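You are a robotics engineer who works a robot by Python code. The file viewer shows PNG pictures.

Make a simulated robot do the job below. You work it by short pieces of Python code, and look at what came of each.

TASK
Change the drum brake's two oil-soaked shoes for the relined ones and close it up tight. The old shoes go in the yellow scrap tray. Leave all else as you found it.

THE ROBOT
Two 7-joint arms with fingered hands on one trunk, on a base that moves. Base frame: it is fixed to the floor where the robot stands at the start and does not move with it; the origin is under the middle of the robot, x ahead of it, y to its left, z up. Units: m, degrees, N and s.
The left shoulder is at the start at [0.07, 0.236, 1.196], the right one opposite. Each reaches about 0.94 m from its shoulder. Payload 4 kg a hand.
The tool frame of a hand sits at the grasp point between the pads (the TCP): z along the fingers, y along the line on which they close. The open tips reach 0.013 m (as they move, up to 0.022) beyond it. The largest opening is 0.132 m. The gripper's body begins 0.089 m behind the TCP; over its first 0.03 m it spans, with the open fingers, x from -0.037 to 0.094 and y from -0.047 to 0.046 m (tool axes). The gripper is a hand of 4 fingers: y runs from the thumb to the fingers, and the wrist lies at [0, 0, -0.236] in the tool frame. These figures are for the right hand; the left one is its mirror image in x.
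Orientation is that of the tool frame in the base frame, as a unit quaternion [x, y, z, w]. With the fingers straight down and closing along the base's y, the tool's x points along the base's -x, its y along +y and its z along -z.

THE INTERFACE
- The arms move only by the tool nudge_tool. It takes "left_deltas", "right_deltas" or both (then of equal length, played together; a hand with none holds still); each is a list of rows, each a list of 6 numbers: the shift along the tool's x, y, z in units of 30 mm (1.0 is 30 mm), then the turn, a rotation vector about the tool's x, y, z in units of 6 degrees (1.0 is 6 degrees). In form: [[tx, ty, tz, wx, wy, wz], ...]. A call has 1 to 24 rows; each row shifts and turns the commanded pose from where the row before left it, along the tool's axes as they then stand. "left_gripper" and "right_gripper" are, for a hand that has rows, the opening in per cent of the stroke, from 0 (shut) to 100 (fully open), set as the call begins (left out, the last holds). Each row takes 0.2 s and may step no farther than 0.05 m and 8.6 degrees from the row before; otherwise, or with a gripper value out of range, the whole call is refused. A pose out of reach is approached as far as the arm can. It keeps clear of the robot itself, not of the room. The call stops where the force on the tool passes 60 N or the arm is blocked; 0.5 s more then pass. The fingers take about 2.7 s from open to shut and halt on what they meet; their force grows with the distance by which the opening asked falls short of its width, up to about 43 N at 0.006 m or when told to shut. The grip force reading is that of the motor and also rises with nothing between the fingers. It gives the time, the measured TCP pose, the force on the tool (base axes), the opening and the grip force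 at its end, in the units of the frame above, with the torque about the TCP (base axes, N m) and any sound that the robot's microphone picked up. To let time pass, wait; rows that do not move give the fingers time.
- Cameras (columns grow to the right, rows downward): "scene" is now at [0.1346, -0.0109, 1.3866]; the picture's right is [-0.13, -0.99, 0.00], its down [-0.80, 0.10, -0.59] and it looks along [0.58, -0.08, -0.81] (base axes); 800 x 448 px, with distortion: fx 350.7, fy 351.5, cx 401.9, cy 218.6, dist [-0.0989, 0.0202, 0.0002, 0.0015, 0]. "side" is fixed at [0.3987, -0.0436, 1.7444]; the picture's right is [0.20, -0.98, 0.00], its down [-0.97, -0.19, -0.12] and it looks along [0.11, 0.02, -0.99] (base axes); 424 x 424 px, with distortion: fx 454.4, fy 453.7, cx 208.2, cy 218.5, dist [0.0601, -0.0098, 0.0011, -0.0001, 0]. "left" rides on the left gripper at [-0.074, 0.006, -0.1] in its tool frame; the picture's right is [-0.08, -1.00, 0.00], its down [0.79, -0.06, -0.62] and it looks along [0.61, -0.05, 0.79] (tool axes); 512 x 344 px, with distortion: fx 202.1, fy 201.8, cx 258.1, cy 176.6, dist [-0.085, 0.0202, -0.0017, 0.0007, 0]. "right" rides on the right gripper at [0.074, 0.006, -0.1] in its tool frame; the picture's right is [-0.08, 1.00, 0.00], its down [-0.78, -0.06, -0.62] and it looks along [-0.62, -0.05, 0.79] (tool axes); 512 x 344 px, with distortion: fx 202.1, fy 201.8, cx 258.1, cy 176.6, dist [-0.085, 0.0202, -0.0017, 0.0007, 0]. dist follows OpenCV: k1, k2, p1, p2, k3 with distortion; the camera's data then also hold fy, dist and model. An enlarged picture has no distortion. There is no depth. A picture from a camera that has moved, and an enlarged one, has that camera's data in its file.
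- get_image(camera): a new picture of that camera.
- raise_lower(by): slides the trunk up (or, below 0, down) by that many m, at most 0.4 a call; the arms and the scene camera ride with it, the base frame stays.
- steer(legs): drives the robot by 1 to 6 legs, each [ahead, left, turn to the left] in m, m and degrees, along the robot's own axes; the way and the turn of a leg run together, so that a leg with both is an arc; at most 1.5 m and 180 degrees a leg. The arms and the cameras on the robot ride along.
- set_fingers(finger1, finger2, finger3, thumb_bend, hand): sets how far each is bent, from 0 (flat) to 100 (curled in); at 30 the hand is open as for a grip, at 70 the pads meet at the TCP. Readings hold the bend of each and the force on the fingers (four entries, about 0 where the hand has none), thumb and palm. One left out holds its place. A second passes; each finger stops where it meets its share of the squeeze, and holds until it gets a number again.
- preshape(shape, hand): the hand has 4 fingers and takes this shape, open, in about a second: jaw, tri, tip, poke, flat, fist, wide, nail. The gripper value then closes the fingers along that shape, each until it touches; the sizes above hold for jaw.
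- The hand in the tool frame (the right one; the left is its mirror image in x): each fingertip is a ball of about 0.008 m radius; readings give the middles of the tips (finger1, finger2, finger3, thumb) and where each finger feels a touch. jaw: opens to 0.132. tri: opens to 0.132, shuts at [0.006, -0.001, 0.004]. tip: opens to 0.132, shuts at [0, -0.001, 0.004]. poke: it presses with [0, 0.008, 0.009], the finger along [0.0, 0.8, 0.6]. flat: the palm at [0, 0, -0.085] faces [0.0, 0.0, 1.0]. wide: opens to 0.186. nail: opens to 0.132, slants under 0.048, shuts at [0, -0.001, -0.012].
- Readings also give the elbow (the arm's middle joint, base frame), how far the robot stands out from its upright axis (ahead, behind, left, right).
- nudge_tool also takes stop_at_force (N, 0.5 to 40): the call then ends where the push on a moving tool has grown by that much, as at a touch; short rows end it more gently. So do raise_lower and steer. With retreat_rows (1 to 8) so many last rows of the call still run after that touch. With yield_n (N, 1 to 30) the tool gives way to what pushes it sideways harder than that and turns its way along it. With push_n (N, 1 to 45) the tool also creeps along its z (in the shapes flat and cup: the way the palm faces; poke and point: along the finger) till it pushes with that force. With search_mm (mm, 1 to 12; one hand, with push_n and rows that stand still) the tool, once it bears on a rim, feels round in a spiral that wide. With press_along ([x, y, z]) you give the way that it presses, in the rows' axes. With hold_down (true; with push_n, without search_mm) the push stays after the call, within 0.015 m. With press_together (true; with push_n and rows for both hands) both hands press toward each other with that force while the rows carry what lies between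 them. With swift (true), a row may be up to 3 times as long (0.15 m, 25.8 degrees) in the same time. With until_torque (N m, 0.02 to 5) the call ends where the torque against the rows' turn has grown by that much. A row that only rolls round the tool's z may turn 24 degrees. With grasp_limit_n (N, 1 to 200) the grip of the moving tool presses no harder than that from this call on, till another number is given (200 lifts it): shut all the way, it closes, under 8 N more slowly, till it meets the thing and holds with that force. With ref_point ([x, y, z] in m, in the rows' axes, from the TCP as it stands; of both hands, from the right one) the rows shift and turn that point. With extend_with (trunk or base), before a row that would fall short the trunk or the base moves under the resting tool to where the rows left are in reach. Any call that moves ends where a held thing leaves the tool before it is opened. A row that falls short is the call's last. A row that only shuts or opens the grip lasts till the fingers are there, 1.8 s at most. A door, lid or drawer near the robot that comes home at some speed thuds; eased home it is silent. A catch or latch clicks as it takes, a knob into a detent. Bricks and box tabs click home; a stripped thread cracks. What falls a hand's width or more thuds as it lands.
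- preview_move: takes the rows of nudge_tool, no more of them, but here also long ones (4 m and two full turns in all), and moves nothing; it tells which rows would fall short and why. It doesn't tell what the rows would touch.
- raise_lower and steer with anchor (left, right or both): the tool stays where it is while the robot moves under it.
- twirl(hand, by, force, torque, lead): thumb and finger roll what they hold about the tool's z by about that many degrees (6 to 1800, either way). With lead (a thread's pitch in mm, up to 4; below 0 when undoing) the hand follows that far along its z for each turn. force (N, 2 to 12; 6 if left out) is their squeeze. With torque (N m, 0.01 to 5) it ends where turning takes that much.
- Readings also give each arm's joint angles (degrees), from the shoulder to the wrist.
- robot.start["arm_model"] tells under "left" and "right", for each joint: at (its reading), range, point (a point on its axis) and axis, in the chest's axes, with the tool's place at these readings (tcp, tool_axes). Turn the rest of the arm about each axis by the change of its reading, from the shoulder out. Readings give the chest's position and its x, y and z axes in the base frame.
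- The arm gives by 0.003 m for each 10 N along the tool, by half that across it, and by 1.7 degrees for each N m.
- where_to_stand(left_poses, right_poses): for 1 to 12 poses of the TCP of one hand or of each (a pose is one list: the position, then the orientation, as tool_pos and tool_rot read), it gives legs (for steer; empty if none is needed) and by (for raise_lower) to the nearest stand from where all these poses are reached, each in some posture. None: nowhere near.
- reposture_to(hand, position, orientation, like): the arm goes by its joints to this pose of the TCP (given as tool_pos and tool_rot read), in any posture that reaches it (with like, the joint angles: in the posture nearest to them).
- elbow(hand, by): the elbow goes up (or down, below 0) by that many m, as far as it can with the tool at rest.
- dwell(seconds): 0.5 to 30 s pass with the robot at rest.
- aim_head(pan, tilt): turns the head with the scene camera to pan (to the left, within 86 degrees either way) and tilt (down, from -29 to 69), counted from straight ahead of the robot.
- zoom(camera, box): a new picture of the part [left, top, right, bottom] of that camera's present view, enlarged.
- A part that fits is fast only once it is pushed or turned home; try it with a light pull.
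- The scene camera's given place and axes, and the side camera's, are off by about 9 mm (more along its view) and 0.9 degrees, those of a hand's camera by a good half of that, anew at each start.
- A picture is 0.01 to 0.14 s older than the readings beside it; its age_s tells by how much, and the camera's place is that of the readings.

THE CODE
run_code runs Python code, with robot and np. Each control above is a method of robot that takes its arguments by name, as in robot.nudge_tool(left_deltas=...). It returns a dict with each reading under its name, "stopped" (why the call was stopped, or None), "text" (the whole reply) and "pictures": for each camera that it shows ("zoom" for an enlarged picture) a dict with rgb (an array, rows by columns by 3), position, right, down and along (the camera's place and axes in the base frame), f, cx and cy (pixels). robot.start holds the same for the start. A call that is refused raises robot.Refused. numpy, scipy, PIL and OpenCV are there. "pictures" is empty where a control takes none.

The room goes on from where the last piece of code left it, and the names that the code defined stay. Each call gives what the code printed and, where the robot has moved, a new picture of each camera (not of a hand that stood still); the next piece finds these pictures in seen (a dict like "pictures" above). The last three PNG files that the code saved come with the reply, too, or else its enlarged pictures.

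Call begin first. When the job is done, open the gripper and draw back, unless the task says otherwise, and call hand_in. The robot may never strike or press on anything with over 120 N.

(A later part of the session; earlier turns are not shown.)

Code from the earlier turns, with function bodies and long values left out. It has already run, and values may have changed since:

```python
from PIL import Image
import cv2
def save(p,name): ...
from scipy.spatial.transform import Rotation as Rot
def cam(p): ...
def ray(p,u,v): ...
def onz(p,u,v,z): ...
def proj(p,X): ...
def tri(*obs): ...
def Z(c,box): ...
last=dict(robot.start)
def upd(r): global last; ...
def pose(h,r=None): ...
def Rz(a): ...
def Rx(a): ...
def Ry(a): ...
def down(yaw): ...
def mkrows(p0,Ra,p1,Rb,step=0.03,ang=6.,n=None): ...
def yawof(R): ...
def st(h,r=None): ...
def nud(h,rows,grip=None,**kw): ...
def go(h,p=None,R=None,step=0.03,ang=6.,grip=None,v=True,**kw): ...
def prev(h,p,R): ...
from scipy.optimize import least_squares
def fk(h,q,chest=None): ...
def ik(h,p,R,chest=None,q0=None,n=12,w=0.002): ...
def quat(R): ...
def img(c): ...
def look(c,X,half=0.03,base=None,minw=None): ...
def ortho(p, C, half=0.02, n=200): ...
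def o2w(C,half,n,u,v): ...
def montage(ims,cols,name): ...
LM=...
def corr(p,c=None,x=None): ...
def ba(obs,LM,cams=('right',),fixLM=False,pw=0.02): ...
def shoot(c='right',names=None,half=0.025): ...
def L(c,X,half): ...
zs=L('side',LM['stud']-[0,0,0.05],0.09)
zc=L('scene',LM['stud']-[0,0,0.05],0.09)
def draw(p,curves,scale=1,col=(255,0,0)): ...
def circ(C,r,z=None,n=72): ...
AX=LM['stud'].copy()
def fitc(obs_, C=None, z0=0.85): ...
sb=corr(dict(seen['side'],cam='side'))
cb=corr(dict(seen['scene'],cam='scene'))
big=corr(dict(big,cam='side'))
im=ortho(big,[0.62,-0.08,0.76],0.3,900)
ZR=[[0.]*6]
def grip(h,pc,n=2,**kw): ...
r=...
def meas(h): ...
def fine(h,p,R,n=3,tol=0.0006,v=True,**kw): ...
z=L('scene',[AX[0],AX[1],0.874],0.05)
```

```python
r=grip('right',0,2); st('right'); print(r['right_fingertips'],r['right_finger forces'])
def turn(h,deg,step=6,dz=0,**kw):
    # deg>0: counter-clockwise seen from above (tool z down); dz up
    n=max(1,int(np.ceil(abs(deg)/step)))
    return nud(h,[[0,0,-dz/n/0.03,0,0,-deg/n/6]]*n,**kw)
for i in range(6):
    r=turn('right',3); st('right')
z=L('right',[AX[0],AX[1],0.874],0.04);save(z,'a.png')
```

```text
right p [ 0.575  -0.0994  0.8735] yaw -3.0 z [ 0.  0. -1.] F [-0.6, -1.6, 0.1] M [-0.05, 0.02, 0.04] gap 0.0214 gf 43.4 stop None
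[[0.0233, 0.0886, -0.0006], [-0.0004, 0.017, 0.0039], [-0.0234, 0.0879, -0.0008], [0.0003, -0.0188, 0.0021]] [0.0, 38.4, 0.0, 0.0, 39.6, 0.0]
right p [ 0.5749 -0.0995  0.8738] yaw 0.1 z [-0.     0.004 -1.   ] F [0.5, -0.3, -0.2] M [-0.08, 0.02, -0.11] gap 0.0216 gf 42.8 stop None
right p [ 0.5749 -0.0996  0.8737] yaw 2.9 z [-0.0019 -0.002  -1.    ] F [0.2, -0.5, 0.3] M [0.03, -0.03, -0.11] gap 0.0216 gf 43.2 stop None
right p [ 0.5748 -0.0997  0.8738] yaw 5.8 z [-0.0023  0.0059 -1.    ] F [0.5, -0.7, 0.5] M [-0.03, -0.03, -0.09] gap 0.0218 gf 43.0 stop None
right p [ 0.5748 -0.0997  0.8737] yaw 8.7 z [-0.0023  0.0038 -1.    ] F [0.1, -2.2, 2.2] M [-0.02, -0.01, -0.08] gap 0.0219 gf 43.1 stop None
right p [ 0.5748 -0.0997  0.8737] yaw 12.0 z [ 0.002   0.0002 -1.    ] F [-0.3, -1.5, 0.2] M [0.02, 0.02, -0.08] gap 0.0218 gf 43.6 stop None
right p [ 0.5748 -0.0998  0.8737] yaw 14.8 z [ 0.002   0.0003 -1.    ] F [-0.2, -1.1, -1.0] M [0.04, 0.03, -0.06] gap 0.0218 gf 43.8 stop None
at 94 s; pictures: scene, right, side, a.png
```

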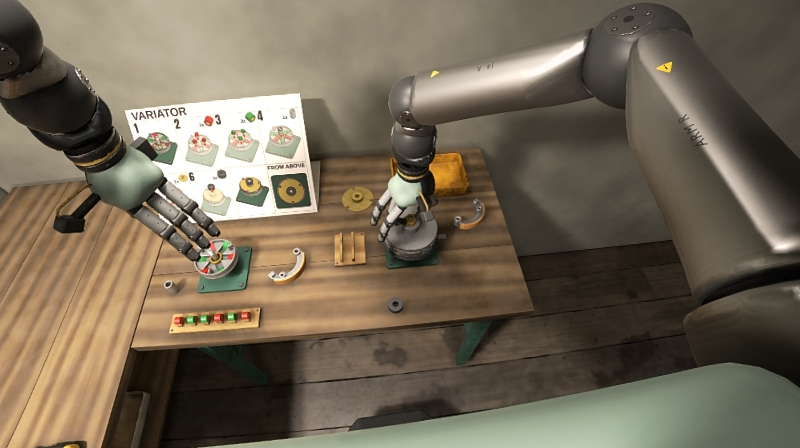

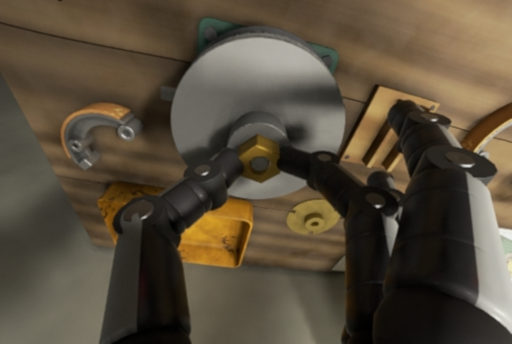

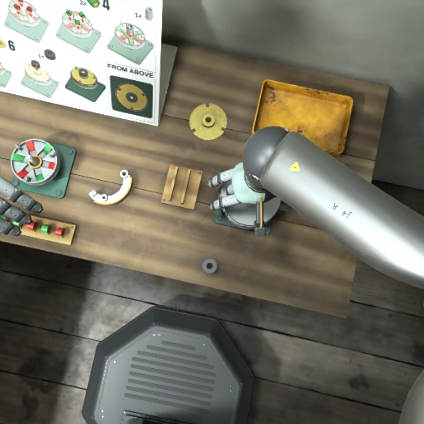

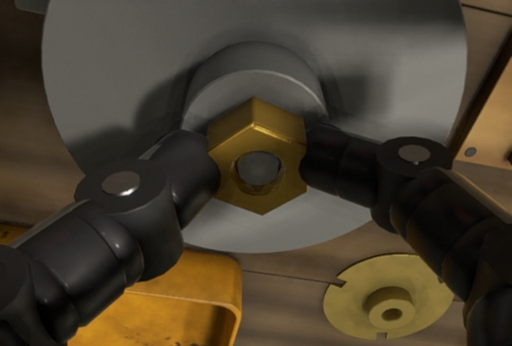

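```python
tot=18
for d in (12,30,30,30,30,30):
    r=turn('right',d,step=10,dz=0.002*d/360); tot+=d; r=meas('right'); st('right'); print(tot,r['right_mean force'],r['right_fingertips'][1::2])
z=L('right',[AX[0],AX[1],0.874],0.04);save(z,'a.png')
z=L('scene',[AX[0],AX[1],0.874],0.04);save(z,'b.png')
```

```text
right p [ 0.5748 -0.0999  0.8737] yaw 26.9 z [-0.0039 -0.0009 -1.    ] F [0.9, -0.7, 0.1] M [0.07, 0.0, -0.03] gap 0.0218 gf 42.7 stop None
30 [0.29, -0.69, 0.08] [[-0.0004, 0.017, 0.0039], [-0.0003, -0.0188, 0.0012]]
right p [ 0.5756 -0.1014  0.873 ] yaw 57.0 z [-0.0046  0.0043 -1.    ] F [0.3, -0.7, 0.0] M [0.08, 0.04, -0.01] gap 0.0219 gf 43.0 stop None
60 [-0.01, -0.67, 0.56] [[-0.0004, 0.017, 0.0039], [-0.0003, -0.0188, 0.0012]]
right p [ 0.5758 -0.1014  0.8732] yaw 87.3 z [-0.0042  0.0015 -1.    ] F [-0.3, -2.4, 1.3] M [-0.05, 0.12, -0.04] gap 0.0219 gf 43.0 stop None
90 [-0.3, -2.82, -0.05] [[-0.0004, 0.017, 0.0039], [-0.0003, -0.0188, 0.0012]]
right p [ 0.576  -0.1015  0.8734] yaw 117.1 z [-0.0017  0.001  -1.    ] F [-0.1, -3.9, 0.1] M [-0.08, 0.1, -0.05] gap 0.0219 gf 42.6 stop None
120 [-0.13, -2.78, -0.18] [[-0.0004, 0.017, 0.0039], [-0.0003, -0.0188, 0.0012]]
right p [ 0.576  -0.1002  0.8726] yaw 147.0 z [-0.0058  0.0017 -1.    ] F [3.0, -2.3, -0.1] M [-0.09, 0.1, -0.02] gap 0.0219 gf 42.7 stop None
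150 [1.64, -2.21, -0.06] [[-0.0004, 0.017, 0.0039], [-0.0003, -0.0188, 0.0012]]
right p [ 0.5762 -0.1002  0.8728] yaw 177.3 z [-0.    -0.002 -1.   ] F [3.2, -0.6, 0.2] M [-0.06, 0.04, -0.05] gap 0.0218 gf 43.0 stop None
180 [2.4, -0.23, -0.12] [[-0.0004, 0.017, 0.0039], [-0.0003, -0.0188, 0.0012]]
at 103 s; pictures: scene, right, side, a.png, b.png
```

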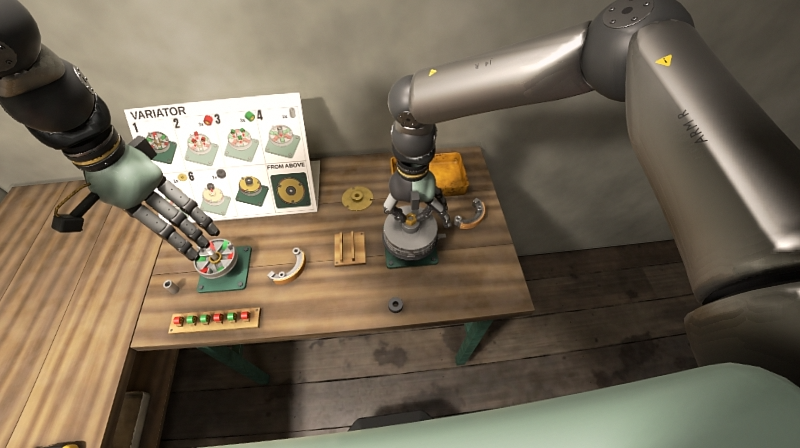

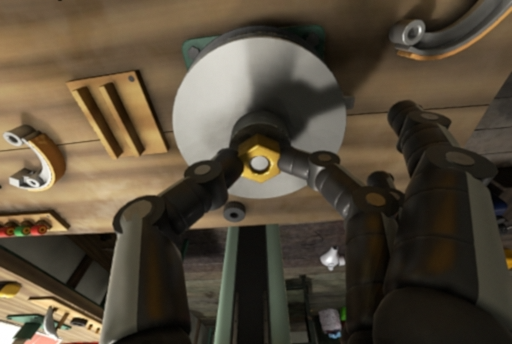

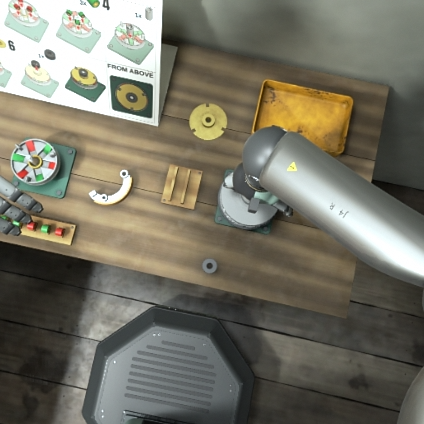

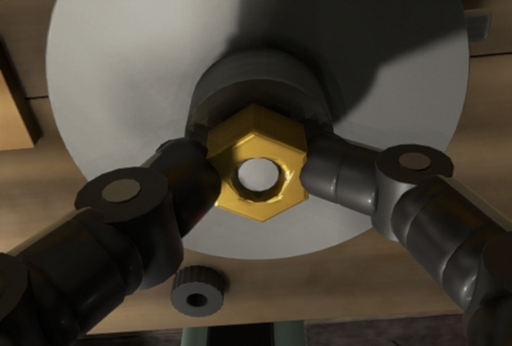

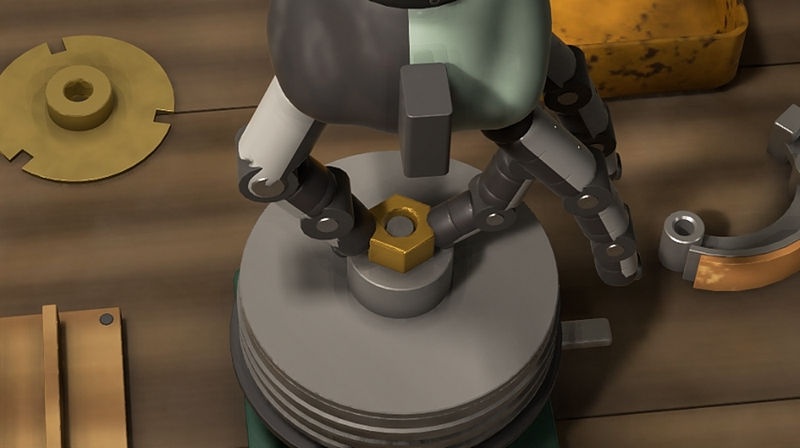

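```python
def shift(h,d,n=1,grip=None,tail=0,**kw):
    p,R=pose(h); v=R.T@np.array(d,float)/n/0.03
    return nud(h,[[float(v[0]),float(v[1]),float(v[2]),0,0,0]]*n+ZR*tail,grip,**kw)
def mf(h,t=0.6):
    r=upd(robot.dwell(seconds=t)); return np.array(r[h+'_mean force'])
REF=[0,-0.0009,0]
free=False
for k in range(4):
    grip('right',30,2)
    turn('right',-180,step=20,ref_point=REF)
    grip('right',0,2,grasp_limit_n=20)
    f0=mf('right')
    r=turn('right',180,step=12,dz=0.001,ref_point=REF); tot+=180
    f1=mf('right'); st('right')
    shift('right',[0,0,0.0015]); f2=mf('right')
    print(tot,f0,f1,f2)
    if f2[2]>-1.2: free=True; break
    shift('right',[0,0,-0.0015])
z=L('right',[AX[0],AX[1],0.874],0.04);save(z,'a.png')
z=L('scene',[AX[0],AX[1],0.874],0.04);save(z,'b.png')
```

```text
right p [ 0.5757 -0.1018  0.875 ] yaw 177.5 z [-0.002  0.002 -1.   ] F [2.3, -2.6, -1.1] M [-0.1, 0.03, -0.06] gap 0.0189 gf 20.1 stop None
360 [ 0.02 -2.04  0.07] [ 1.99 -2.63 -1.6 ] [ 2.47 -2.14 -4.57]
right p [ 0.5765 -0.1036  0.8768] yaw 177.5 z [-0.0039  0.0041 -1.    ] F [0.7, -3.8, 0.4] M [-0.11, 0.01, -0.03] gap 0.0174 gf 19.7 stop None
540 [-0.19  2.19 -0.03] [ 0.74 -3.72 -0.07] [ 0.64 -3.8  -2.97]
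right p [ 0.5761 -0.1007  0.8787] yaw 177.1 z [-0.002  0.    -1.   ] F [0.2, -3.3, -0.1] M [-0.07, 0.0, -0.02] gap 0.0195 gf 20.1 stop None
720 [ 0.03 -1.78  0.06] [ 0.17 -2.65 -0.17] [ 1.82 -2.87 -3.12]
right p [ 0.5755 -0.1032  0.8802] yaw 177.4 z [-0.004   0.0021 -1.    ] F [1.1, -0.8, -3.7] M [-0.02, 0.0, -0.03] gap 0.0203 gf 20.4 stop None
900 [-0.09 -0.23 -0.4 ] [ 2.54 -0.61 -3.68] [ 2.92 -0.43 -5.59]
at 152 s; pictures: scene, right, side, a.png, b.png
```

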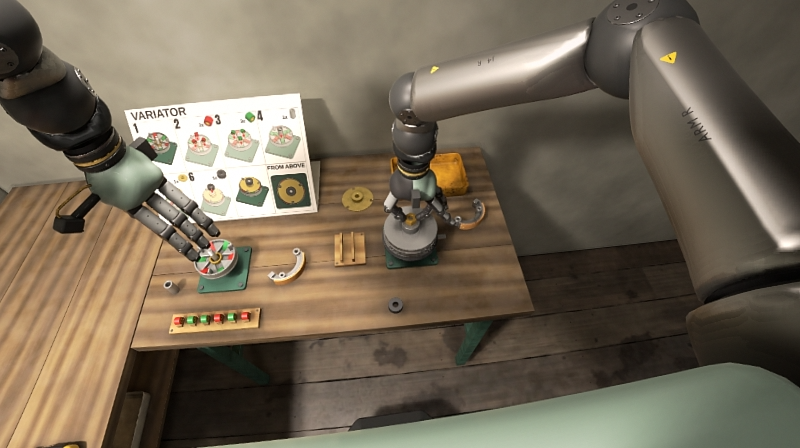

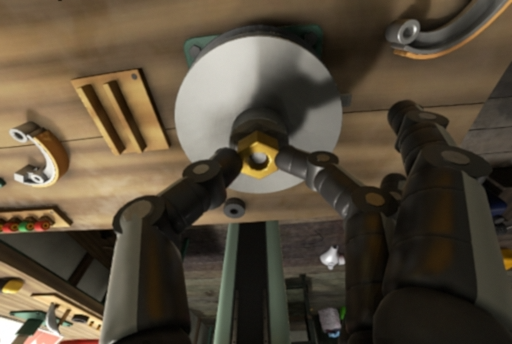

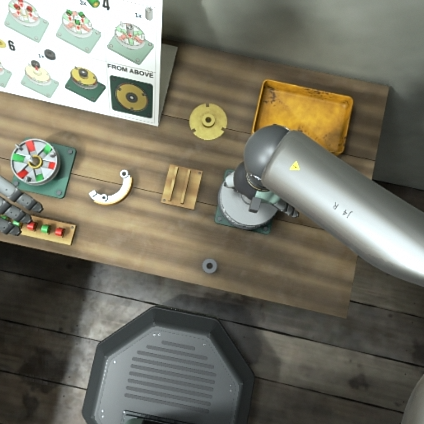

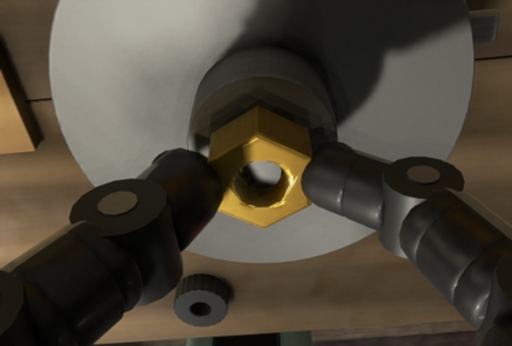

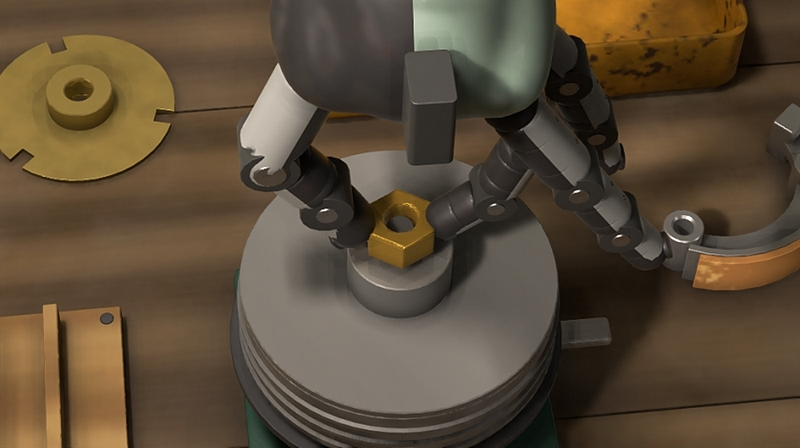

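```python
def hexa(C,r,z,a0):
    t=np.radians(a0+60*np.arange(7)); return np.stack([C[0]+r*np.cos(t),C[1]+r*np.sin(t),np.full_like(t,z)],1)
grip('right',35,2)
zc2=L('scene',[AX[0],AX[1],0.874],0.02)
go('right',[AX[0],AX[1],0.90],down(177))
zc2=L('scene',[AX[0],AX[1],0.874],0.02)
ims=[]
for zz in (0.8735,0.8755,0.8775,0.8795):
    im=draw(zc2,[hexa(AX,0.0139,zz,-3),circ(AX,0.02,0.859)],2); u,v=proj(zc2,[AX[0],AX[1],0.87])[0]*2
    ims.append(im[int(v)-170:int(v)+170,int(u)-150:int(u)+150])
montage(ims,4,'a.png')
```

```text
right p [ 0.5759 -0.099   0.9002] yaw 177.3 z [ 0.004  -0.0001 -1.    ] F [0.3, 0.3, 0.9] M [-0.04, -0.02, 0.02] gap 0.047 gf 0.0 stop None
at 155 s; pictures: scene, right, side, a.png
```

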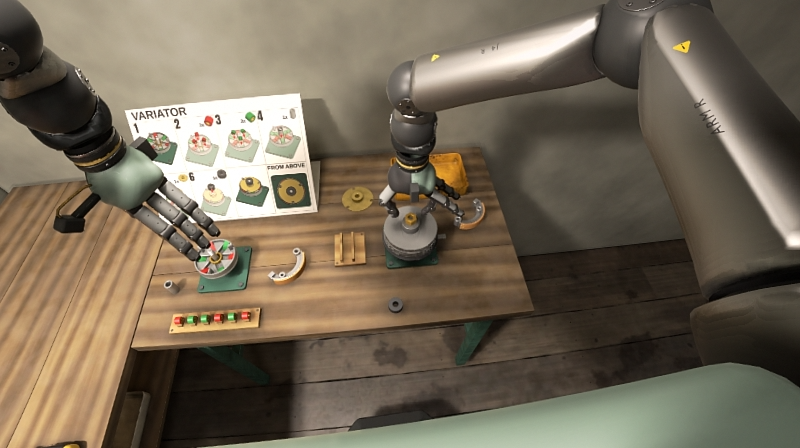

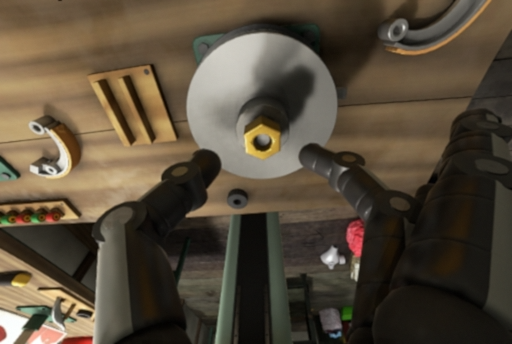

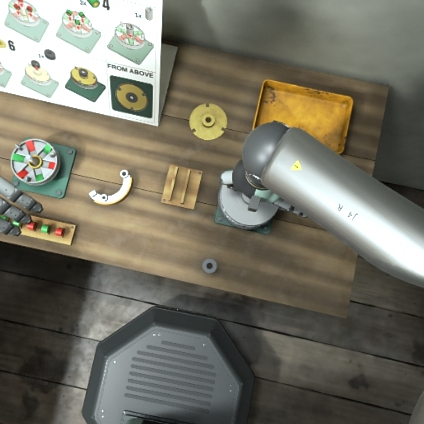

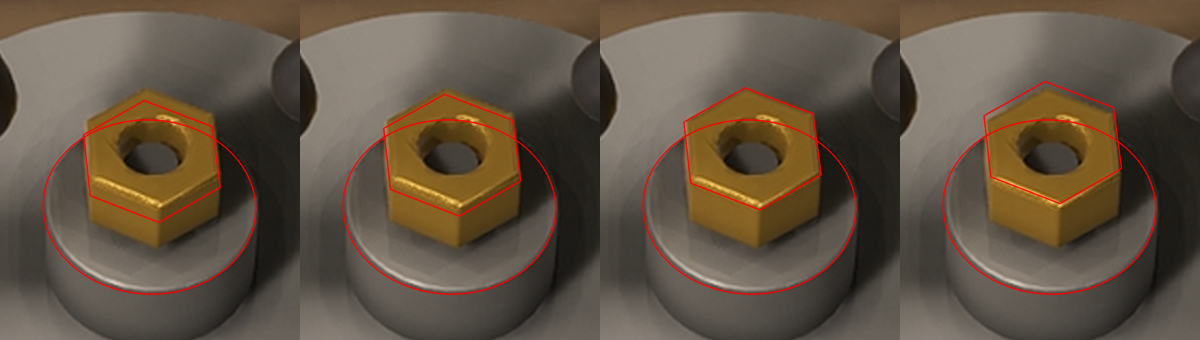

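```python
PITCH=0.0015
def nuttop(): return 0.8737+PITCH*tot/360
def unscrew(n):
    global tot
    for k in range(n):
        grip('right',32,2)
        turn('right',-90,step=20)
        P=np.array([AX[0]+0.0003,AX[1],nuttop()-0.001])
        go('right',P,down(-3),ang=8,v=False); go('right',P,down(-3),v=False)
        grip('right',0,2,grasp_limit_n=20)
        f0=mf('right'); g0=last['right_finger_gap']
        r=turn('right',180,step=12,dz=PITCH/2,ref_point=REF); tot+=180
        f1=mf('right'); p=pose('right')[0]
        shift('right',[0,0,0.002]); f2=mf('right')
        print(tot,p,g0,last['right_finger_gap'],f0,f1,f2,r['text'].count('sound'))
        if f2[2]>-1.5: return True
        shift('right',[0,0,-0.002])
    return False
free=unscrew(5); print(free)
z=L('right',[AX[0],AX[1],0.874],0.04);save(z,'a.png')
z=L('scene',[AX[0],AX[1],0.874],0.02);save(z,'b.png')
```

```text
1080 [ 0.5765 -0.1022  0.8785] 0.02 0.0184 [-0.26 -1.12 -0.34] [ 5.22 -1.07 -0.91] [ 5.71  1.27 -4.1 ] 0
1260 [ 0.5753 -0.1016  0.877 ] 0.0212 0.0183 [ 0.07 -0.09 -0.12] [ 1.23  1.31 -1.08] [ 0.6   2.46 -3.99] 0
1440 [ 0.5751 -0.102   0.8801] 0.0195 0.0189 [ 0.    0.16 -0.01] [3.72 2.15 0.03] [3.49 2.11 0.09] 0
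True
at 199 s; pictures: scene, right, side, a.png, b.png
```

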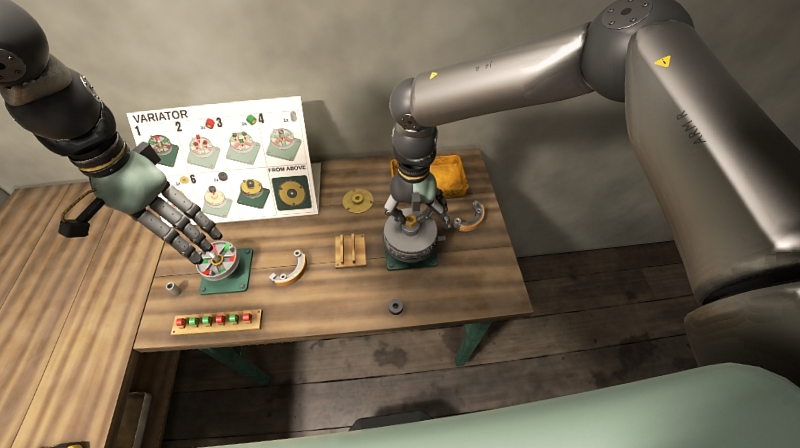

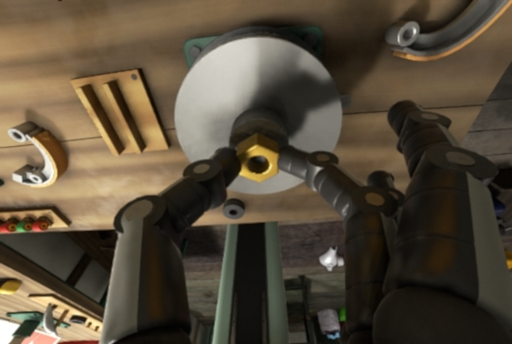

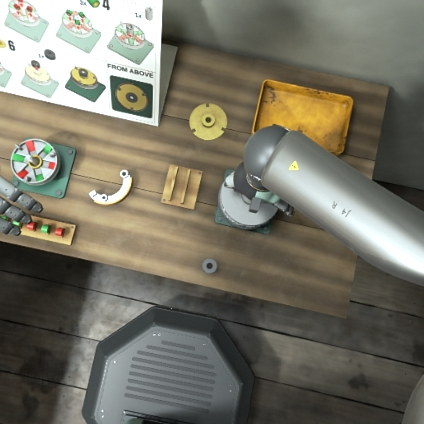

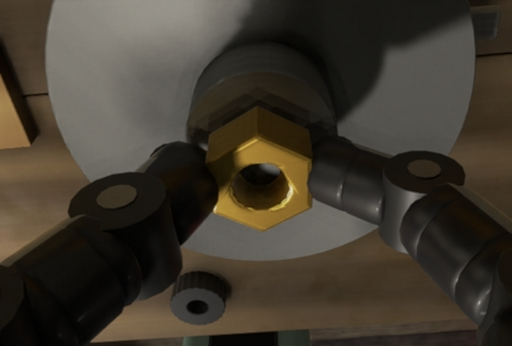

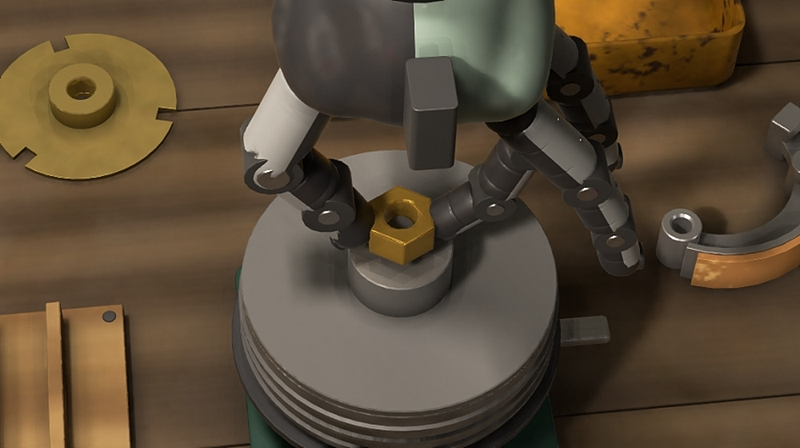

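```python
shift('right',[0.0007,0.0004,0]); print(mf('right'))
r=shift('right',[0,0,0.016],n=8,stop_at_force=5); st('right'); print(mf('right'))
if not r['stopped']:
    shift('right',[0,0,0.03],n=4); st('right')
z=L('right',pose('right')[0],0.03);save(z,'a.png')
z=L('scene',[AX[0],AX[1],0.89],0.02);save(z,'b.png')
```

```text
[ 2.77  2.62 -0.22]
right p [ 0.5751 -0.1017  0.8804] yaw 177.5 z [ 0.002 -0.    -1.   ] F [2.5, 1.0, -0.6] M [-0.02, -0.05, -0.02] gap 0.0191 gf 19.5 stop stopped in row 4 (right hand): the force on the tool changed by as much as was asked; the commanded pose now lies on the row's line, as far along as the tool got
[ 2.2   1.7  -0.24]
at 202 s; pictures: scene, side, a.png, b.png
```

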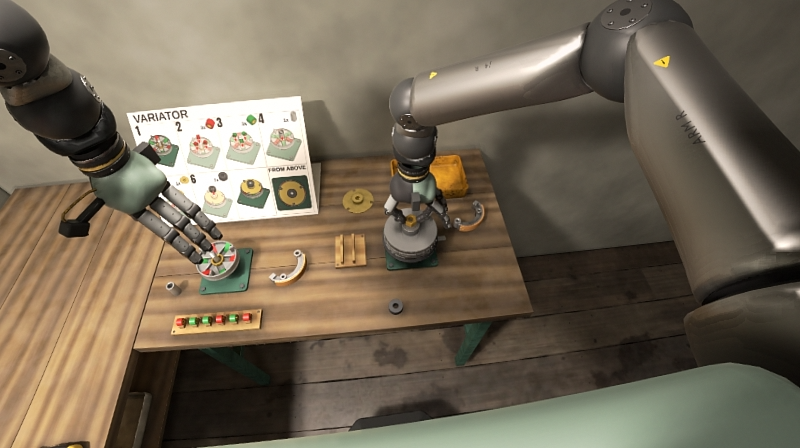

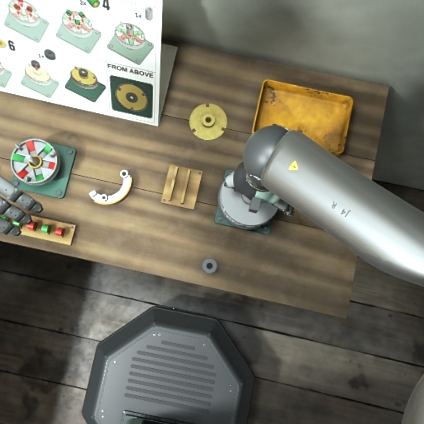

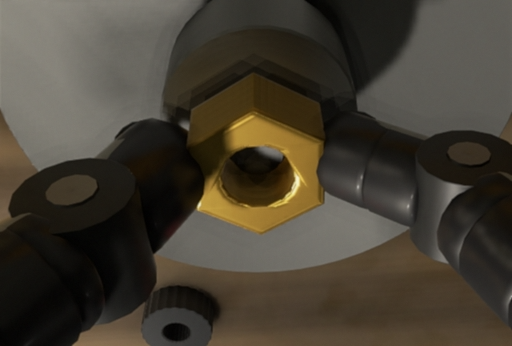

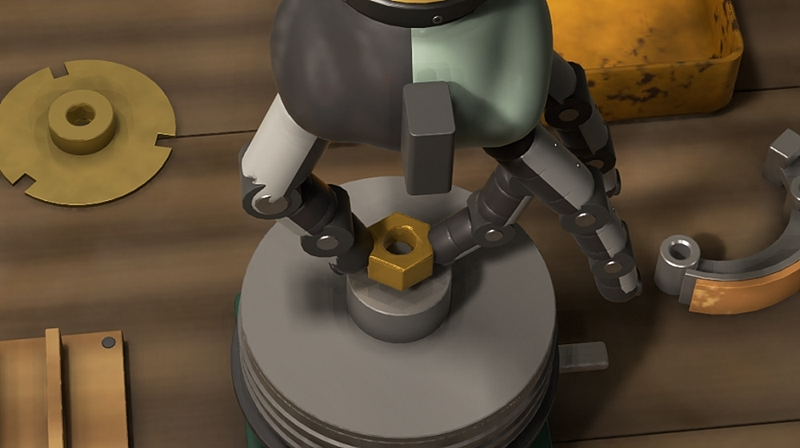

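```python
def unscrew(n):
    global tot
    for k in range(n):
        grip('right',32,2)
        turn('right',-90,step=20)
        P=np.array([AX[0]+0.0003,AX[1],nuttop()-0.001])
        go('right',P,down(-3),ang=8,v=False); go('right',P,down(-3),v=False)
        grip('right',0,2,grasp_limit_n=20)
        f0=mf('right'); g0=last['right_finger_gap']
        r=turn('right',180,step=12,dz=PITCH/2,ref_point=REF); tot+=180
        f1=mf('right'); p=pose('right')[0]
        r=shift('right',[0,0,0.008],n=8,stop_at_force=4); f2=mf('right')
        print(tot,p,g0,last['right_finger_gap'],f0,f1,f2,pose('right')[0],bool(r['stopped']))
        if not r['stopped'] and f2[2]>-1: return True
    return False
free=unscrew(4); print(free)
z=L('right',pose('right')[0],0.03);save(z,'a.png')
z=L('scene',[AX[0],AX[1],0.874],0.02);save(z,'b.png')
```

```text
1620 [ 0.5753 -0.1029  0.8823] 0.0203 0.02 [-0.31 -0.63  0.1 ] [-0.39  0.69 -0.16] [ 0.01 -0.13 -1.14] [ 0.576  -0.1027  0.8886] False
1800 [ 0.5604 -0.1014  0.8793] 0.0217 0.0023 [-0.15  0.27 -0.3 ] [-28.08   1.29   2.61] [-6.99  1.3   1.67] [ 0.5581 -0.1002  0.8796] True
1980 [ 0.5751 -0.1021  0.8797] 0.0207 0.0209 [-0.22 -1.41 -0.04] [ 0.71 -0.25 -0.47] [-0.38 -0.04 -0.31] [ 0.5743 -0.1011  0.8888] False
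True
at 250 s; pictures: scene, right, side, a.png, b.png
```

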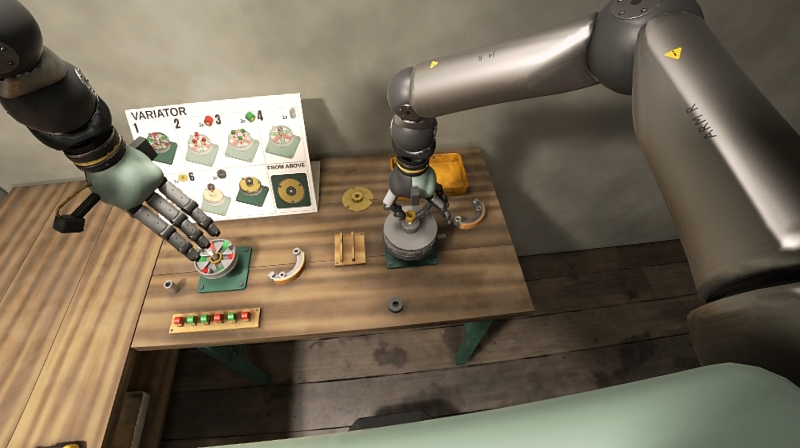

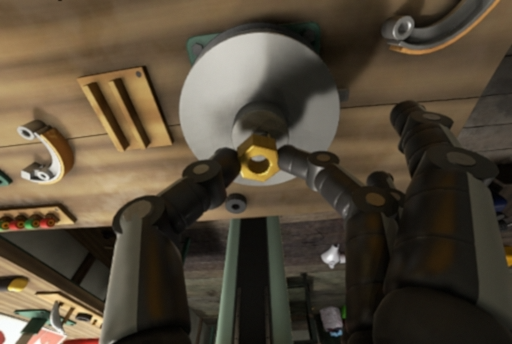

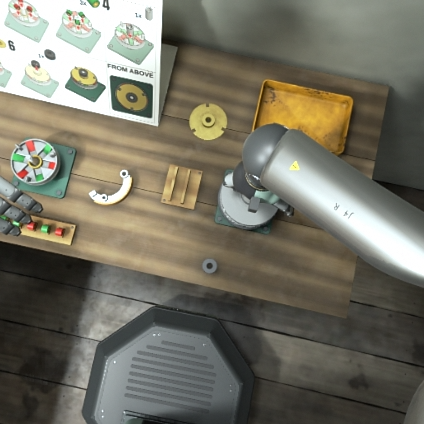

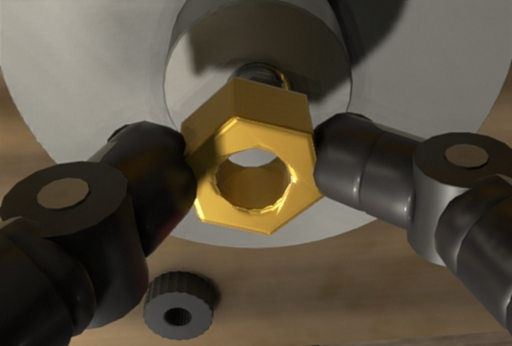

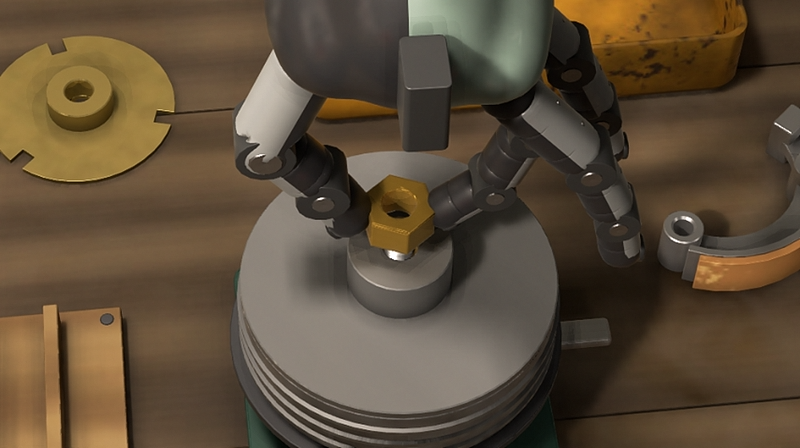

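```python
r=shift('right',[0,0,0.015],n=8,stop_at_force=5); st('right')
assert not r['stopped']
shift('right',[0,0,0.03],n=3)
z=L('right',pose('right')[0],0.03);save(z,'a.png')
NUTP=np.array([0.445,0.055])
go('right',[0.50,-0.05,0.93],down(90),step=0.02)
go('right',[NUTP[0],NUTP[1],0.90],down(0),step=0.02)
go('right',[NUTP[0],NUTP[1],0.80],down(0),step=0.015)
z=L('right',pose('right')[0],0.03);save(z,'b.png')
z=L('scene',pose('right')[0],0.03);save(z,'c.png')
```

```text
right p [ 0.5757 -0.102   0.9056] yaw 176.8 z [-0.0021 -0.0019 -1.    ] F [0.0, 1.0, -0.4] M [0.03, 0.01, 0.0] gap 0.0201 gf 20.3 stop None
right p [ 0.5007 -0.0521  0.9301] yaw 90.0 z [ 0.0028  0.0028 -1.    ] F [-0.4, 0.5, -0.8] M [0.05, 0.0, 0.0] gap 0.0201 gf 19.9 stop None
right p [0.4441 0.0555 0.8987] yaw 0.0 z [-0.002  0.    -1.   ] F [0.8, -1.2, -0.5] M [0.05, -0.01, -0.02] gap 0.0201 gf 20.0 stop None
right p [0.4452 0.0558 0.8009] yaw 0.1 z [-0.002  0.002 -1.   ] F [0.0, 0.6, -1.2] M [0.02, 0.03, -0.01] gap 0.0201 gf 20.3 stop None
at 262 s; pictures: scene, right, side, a.png, b.png, c.png
```

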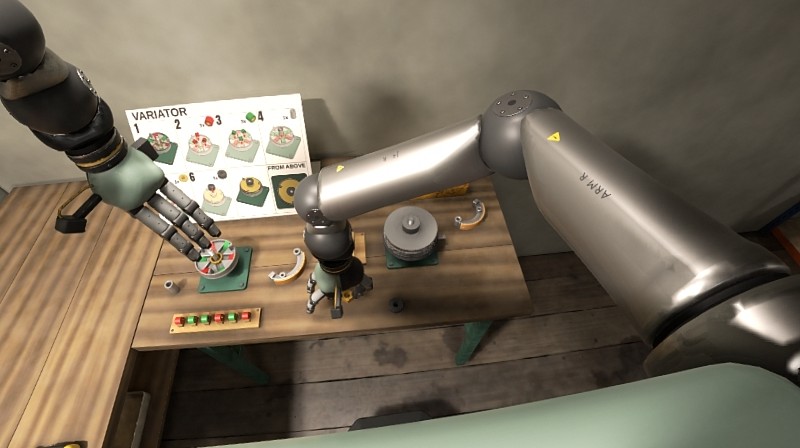

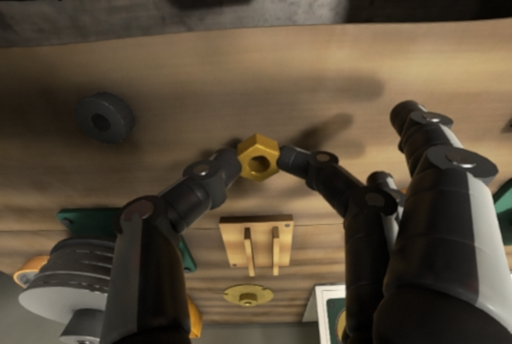

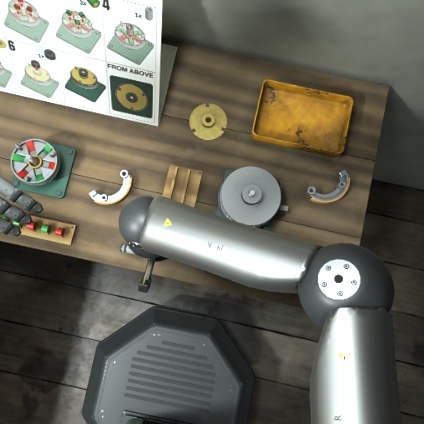

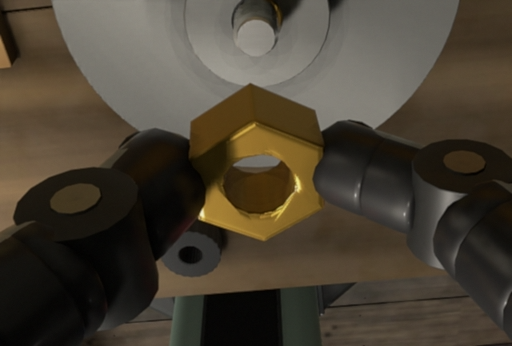

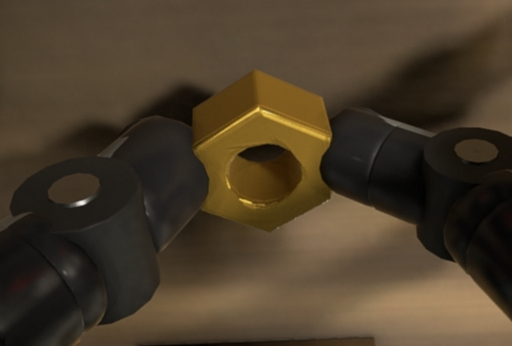

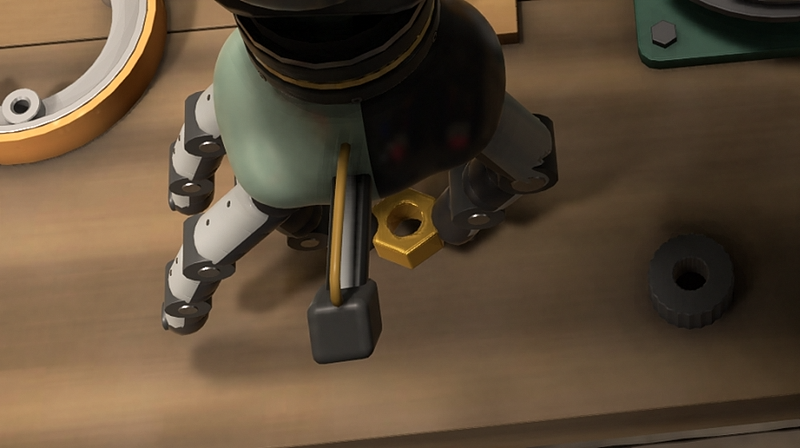

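```python
r=shift('right',[0,0,-0.04],n=16,stop_at_force=3); st('right'); print(mf('right'),last['right_fingertips'])
assert r['stopped']
r=grip('right',35,3); st('right')
shift('right',[0,0,0.06],n=4)
z=L('right',[NUTP[0],NUTP[1],0.77],0.03);save(z,'a.png')
go('right',[0.50,0.0,0.93],down(0))
go('right',[AX[0],AX[1],0.93],down(0))
z=L('right',AX,0.04);save(z,'b.png')
z=L('scene',AX,0.03);save(z,'c.png')
```

```text
right p [0.4452 0.0543 0.7744] yaw 0.1 z [-0.     0.002 -1.   ] F [-0.8, -0.1, 1.5] M [0.03, 0.02, -0.01] gap 0.0202 gf 20.4 stop stopped in row 12 (right hand): the force on the tool changed by as much as was asked; the commanded pose now lies on the row's line, as far along as the tool got
[-0.18  0.11  0.81] [[0.023, 0.0796, 0.0029], [0.0002, 0.0163, 0.0045], [-0.0235, 0.0773, 0.0022], [-0.0003, -0.0192, 0.0036]]
right p [0.4453 0.0542 0.7742] yaw 0.0 z [ 0.     0.002 -1.   ] F [0.2, 1.0, 0.6] M [0.01, 0.0, -0.02] gap 0.0474 gf 0.1 stop None
right p [0.4993 0.0005 0.9315] yaw 0.1 z [-0.002 -0.002 -1.   ] F [-0.2, 0.3, 0.5] M [0.0, 0.04, -0.02] gap 0.0474 gf 0.1 stop None
right p [ 0.5773 -0.1008  0.9286] yaw 0.1 z [-0.004 -0.    -1.   ] F [0.5, 1.0, 0.0] M [0.01, -0.02, -0.02] gap 0.0474 gf 0.1 stop None
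at 272 s; pictures: scene, right, side, a.png, b.png, c.png
```

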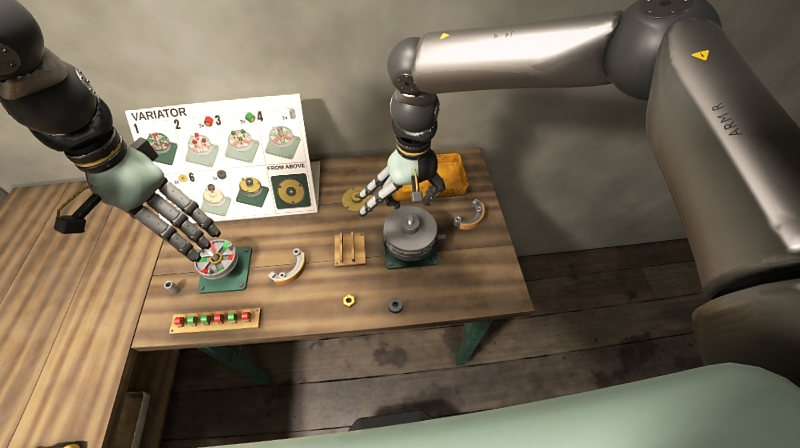

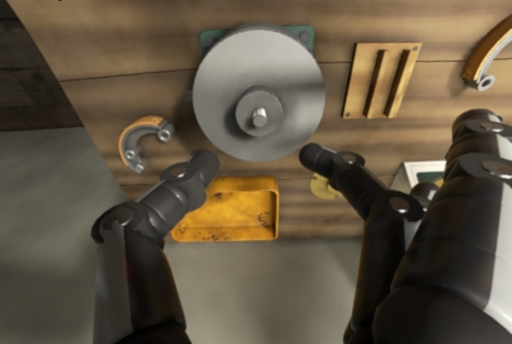

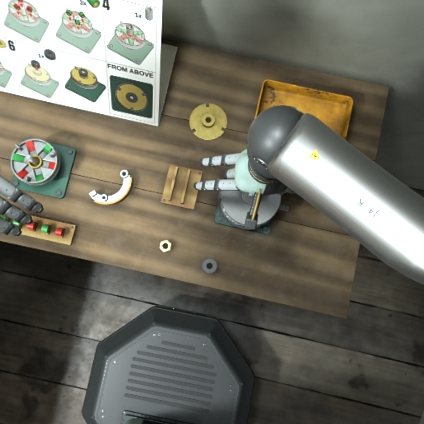

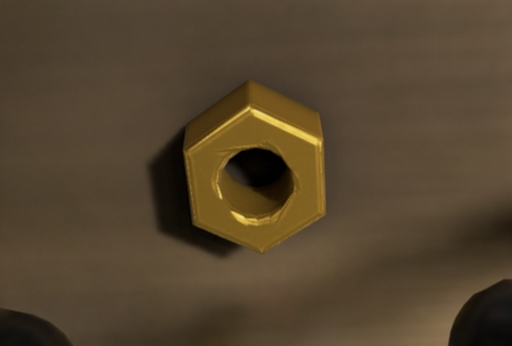

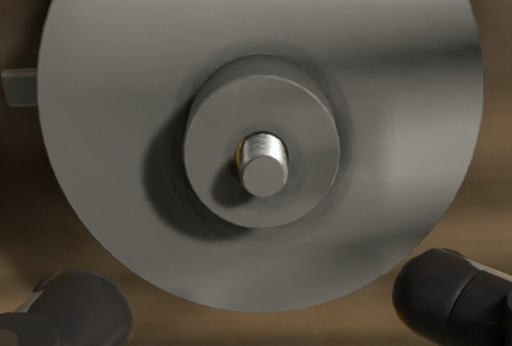

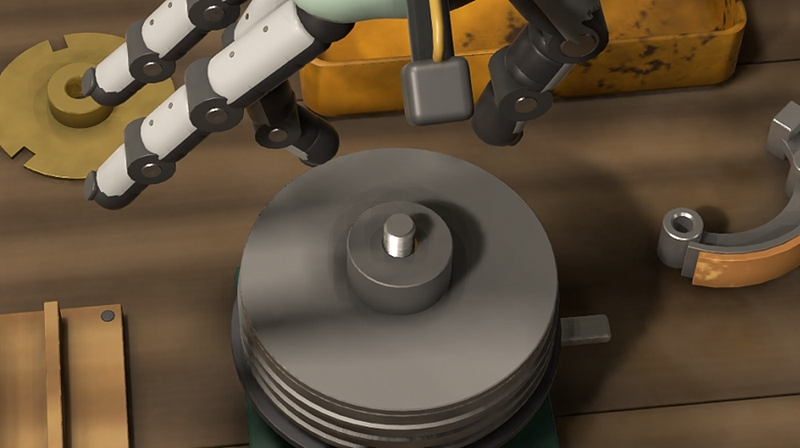

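```python
upd(robot.preshape(shape='jaw',hand='right')); grip('right',52,2)
go('right',[AX[0],AX[1]+0.0005,0.885],down(0)); go('right',[AX[0],AX[1]+0.0005,0.885],down(0))
go('right',[AX[0],AX[1]+0.0005,0.8545],down(0),step=0.005,stop_at_force=5)
r=grip('right',0,3,grasp_limit_n=30); st('right'); print(r['right_fingertips'],r['right_finger forces'],mf('right'))
z=L('right',AX-[0,0,0.015],0.04);save(z,'b.png')
z=L('scene',AX,0.03);save(z,'c.png')
```

```text
right p [ 0.5754 -0.0992  0.886 ] yaw 0.1 z [-0.004 -0.002 -1.   ] F [-0.6, 0.2, 0.3] M [-0.03, 0.01, -0.02] gap 0.0688 gf 0.0 stop None
right p [ 0.5746 -0.1009  0.8839] yaw -0.5 z [ 0.01    0.004  -0.9999] F [0.0, 0.8, 0.2] M [-0.01, 0.04, 0.04] gap 0.0688 gf 0.0 stop None
right p [ 0.5757 -0.1001  0.8547] yaw 0.1 z [ 0.002  0.    -1.   ] F [-0.2, -0.3, 0.8] M [-0.01, 0.02, 0.01] gap 0.0688 gf 0.2 stop None
right p [ 0.5756 -0.0997  0.855 ] yaw 0.1 z [ 0.004  0.002 -1.   ] F [0.1, 0.1, 0.4] M [0.03, 0.05, 0.04] gap 0.0278 gf 0.1 stop None
[[0.0222, 0.0136, 0.0058], [-0.0004, 0.0262, 0.0055], [-0.0235, 0.0118, 0.0059], [0.0, -0.0291, 0.0043]] [0.8, 0.2, 1.2, 0.0, 1.3, 0.1] [-0.59  1.09  0.77]
at 282 s; pictures: scene, right, side, b.png, c.png
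```

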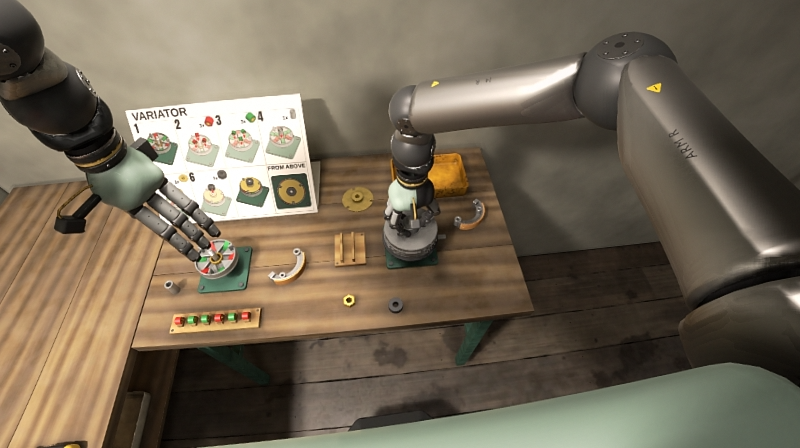

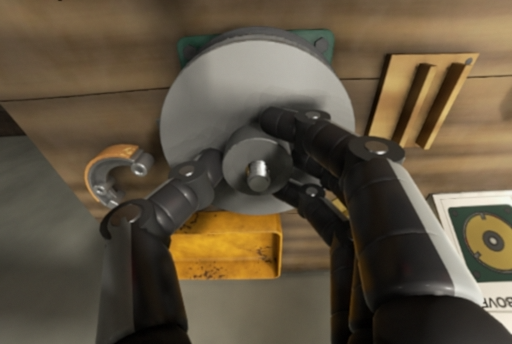

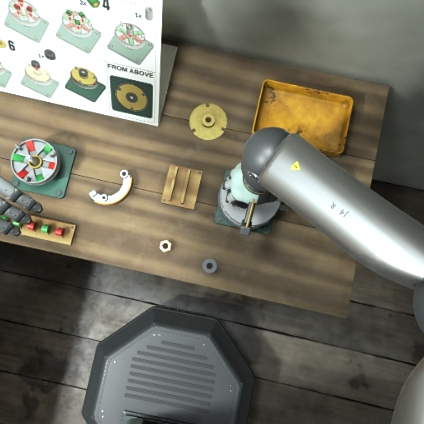

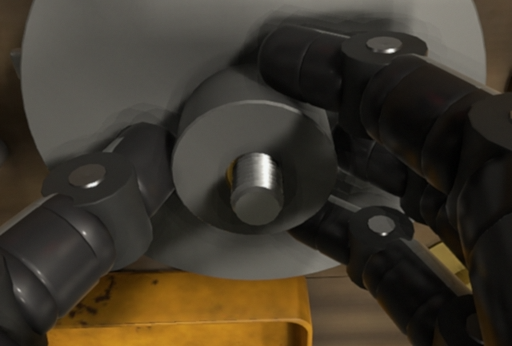

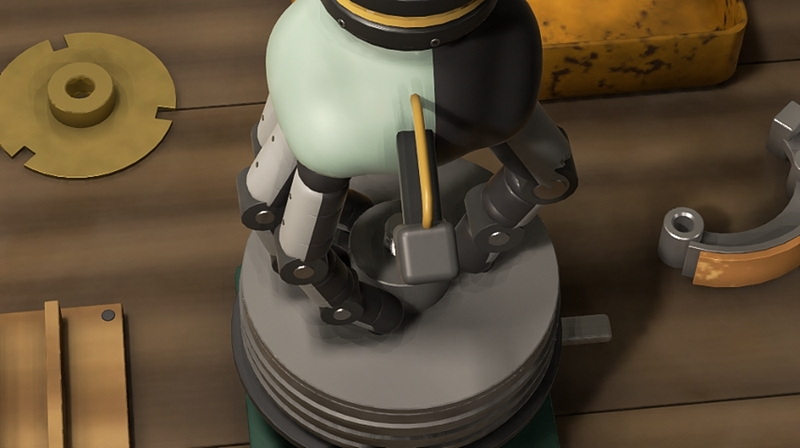

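```python
r=meas('right'); st('right'); print(r['right_fingertips'],r['right_finger forces'],mf('right'))
if last['right_grip_force']>15:
    r=shift('right',[0,0,0.012],n=8,stop_at_force=12); st('right'); print(mf('right'),last['right_fingertips'],last['right_finger forces'])
z=L('right',AX-[0,0,0.015],0.06);save(z,'b.png')
z=L('scene',AX-[0,0,0.05],0.03);save(z,'c.png')
```

```text
right p [ 0.5753 -0.1001  0.8545] yaw 0.1 z [ 0.002  0.002 -1.   ] F [0.3, -0.3, 0.4] M [0.01, -0.02, -0.03] gap 0.0253 gf 20.1 stop None
[[0.0229, 0.008, 0.0054], [-0.0001, 0.0251, 0.0049], [-0.0229, 0.0113, 0.0044], [0.0001, -0.0259, 0.003]] [10.1, 7.1, 9.2, 0.0, 21.0, 0.0] [-0.01 -1.12 -0.18]
right p [ 0.5739 -0.1011  0.8671] yaw 0.0 z [ 0.004  0.    -1.   ] F [1.2, -0.7, -4.5] M [0.02, 0.01, 0.02] gap 0.0242 gf 30.8 stop None
[ 1.8  -0.81 -3.64] [[0.023, 0.0073, 0.0045], [-0.0001, 0.0251, 0.0049], [-0.0224, 0.0096, 0.0051], [0.0001, -0.0259, 0.003]] [12.5, 9.6, 11.9, 0.1, 27.1, 0.1]
at 285 s; pictures: scene, right, side, b.png, c.png
```

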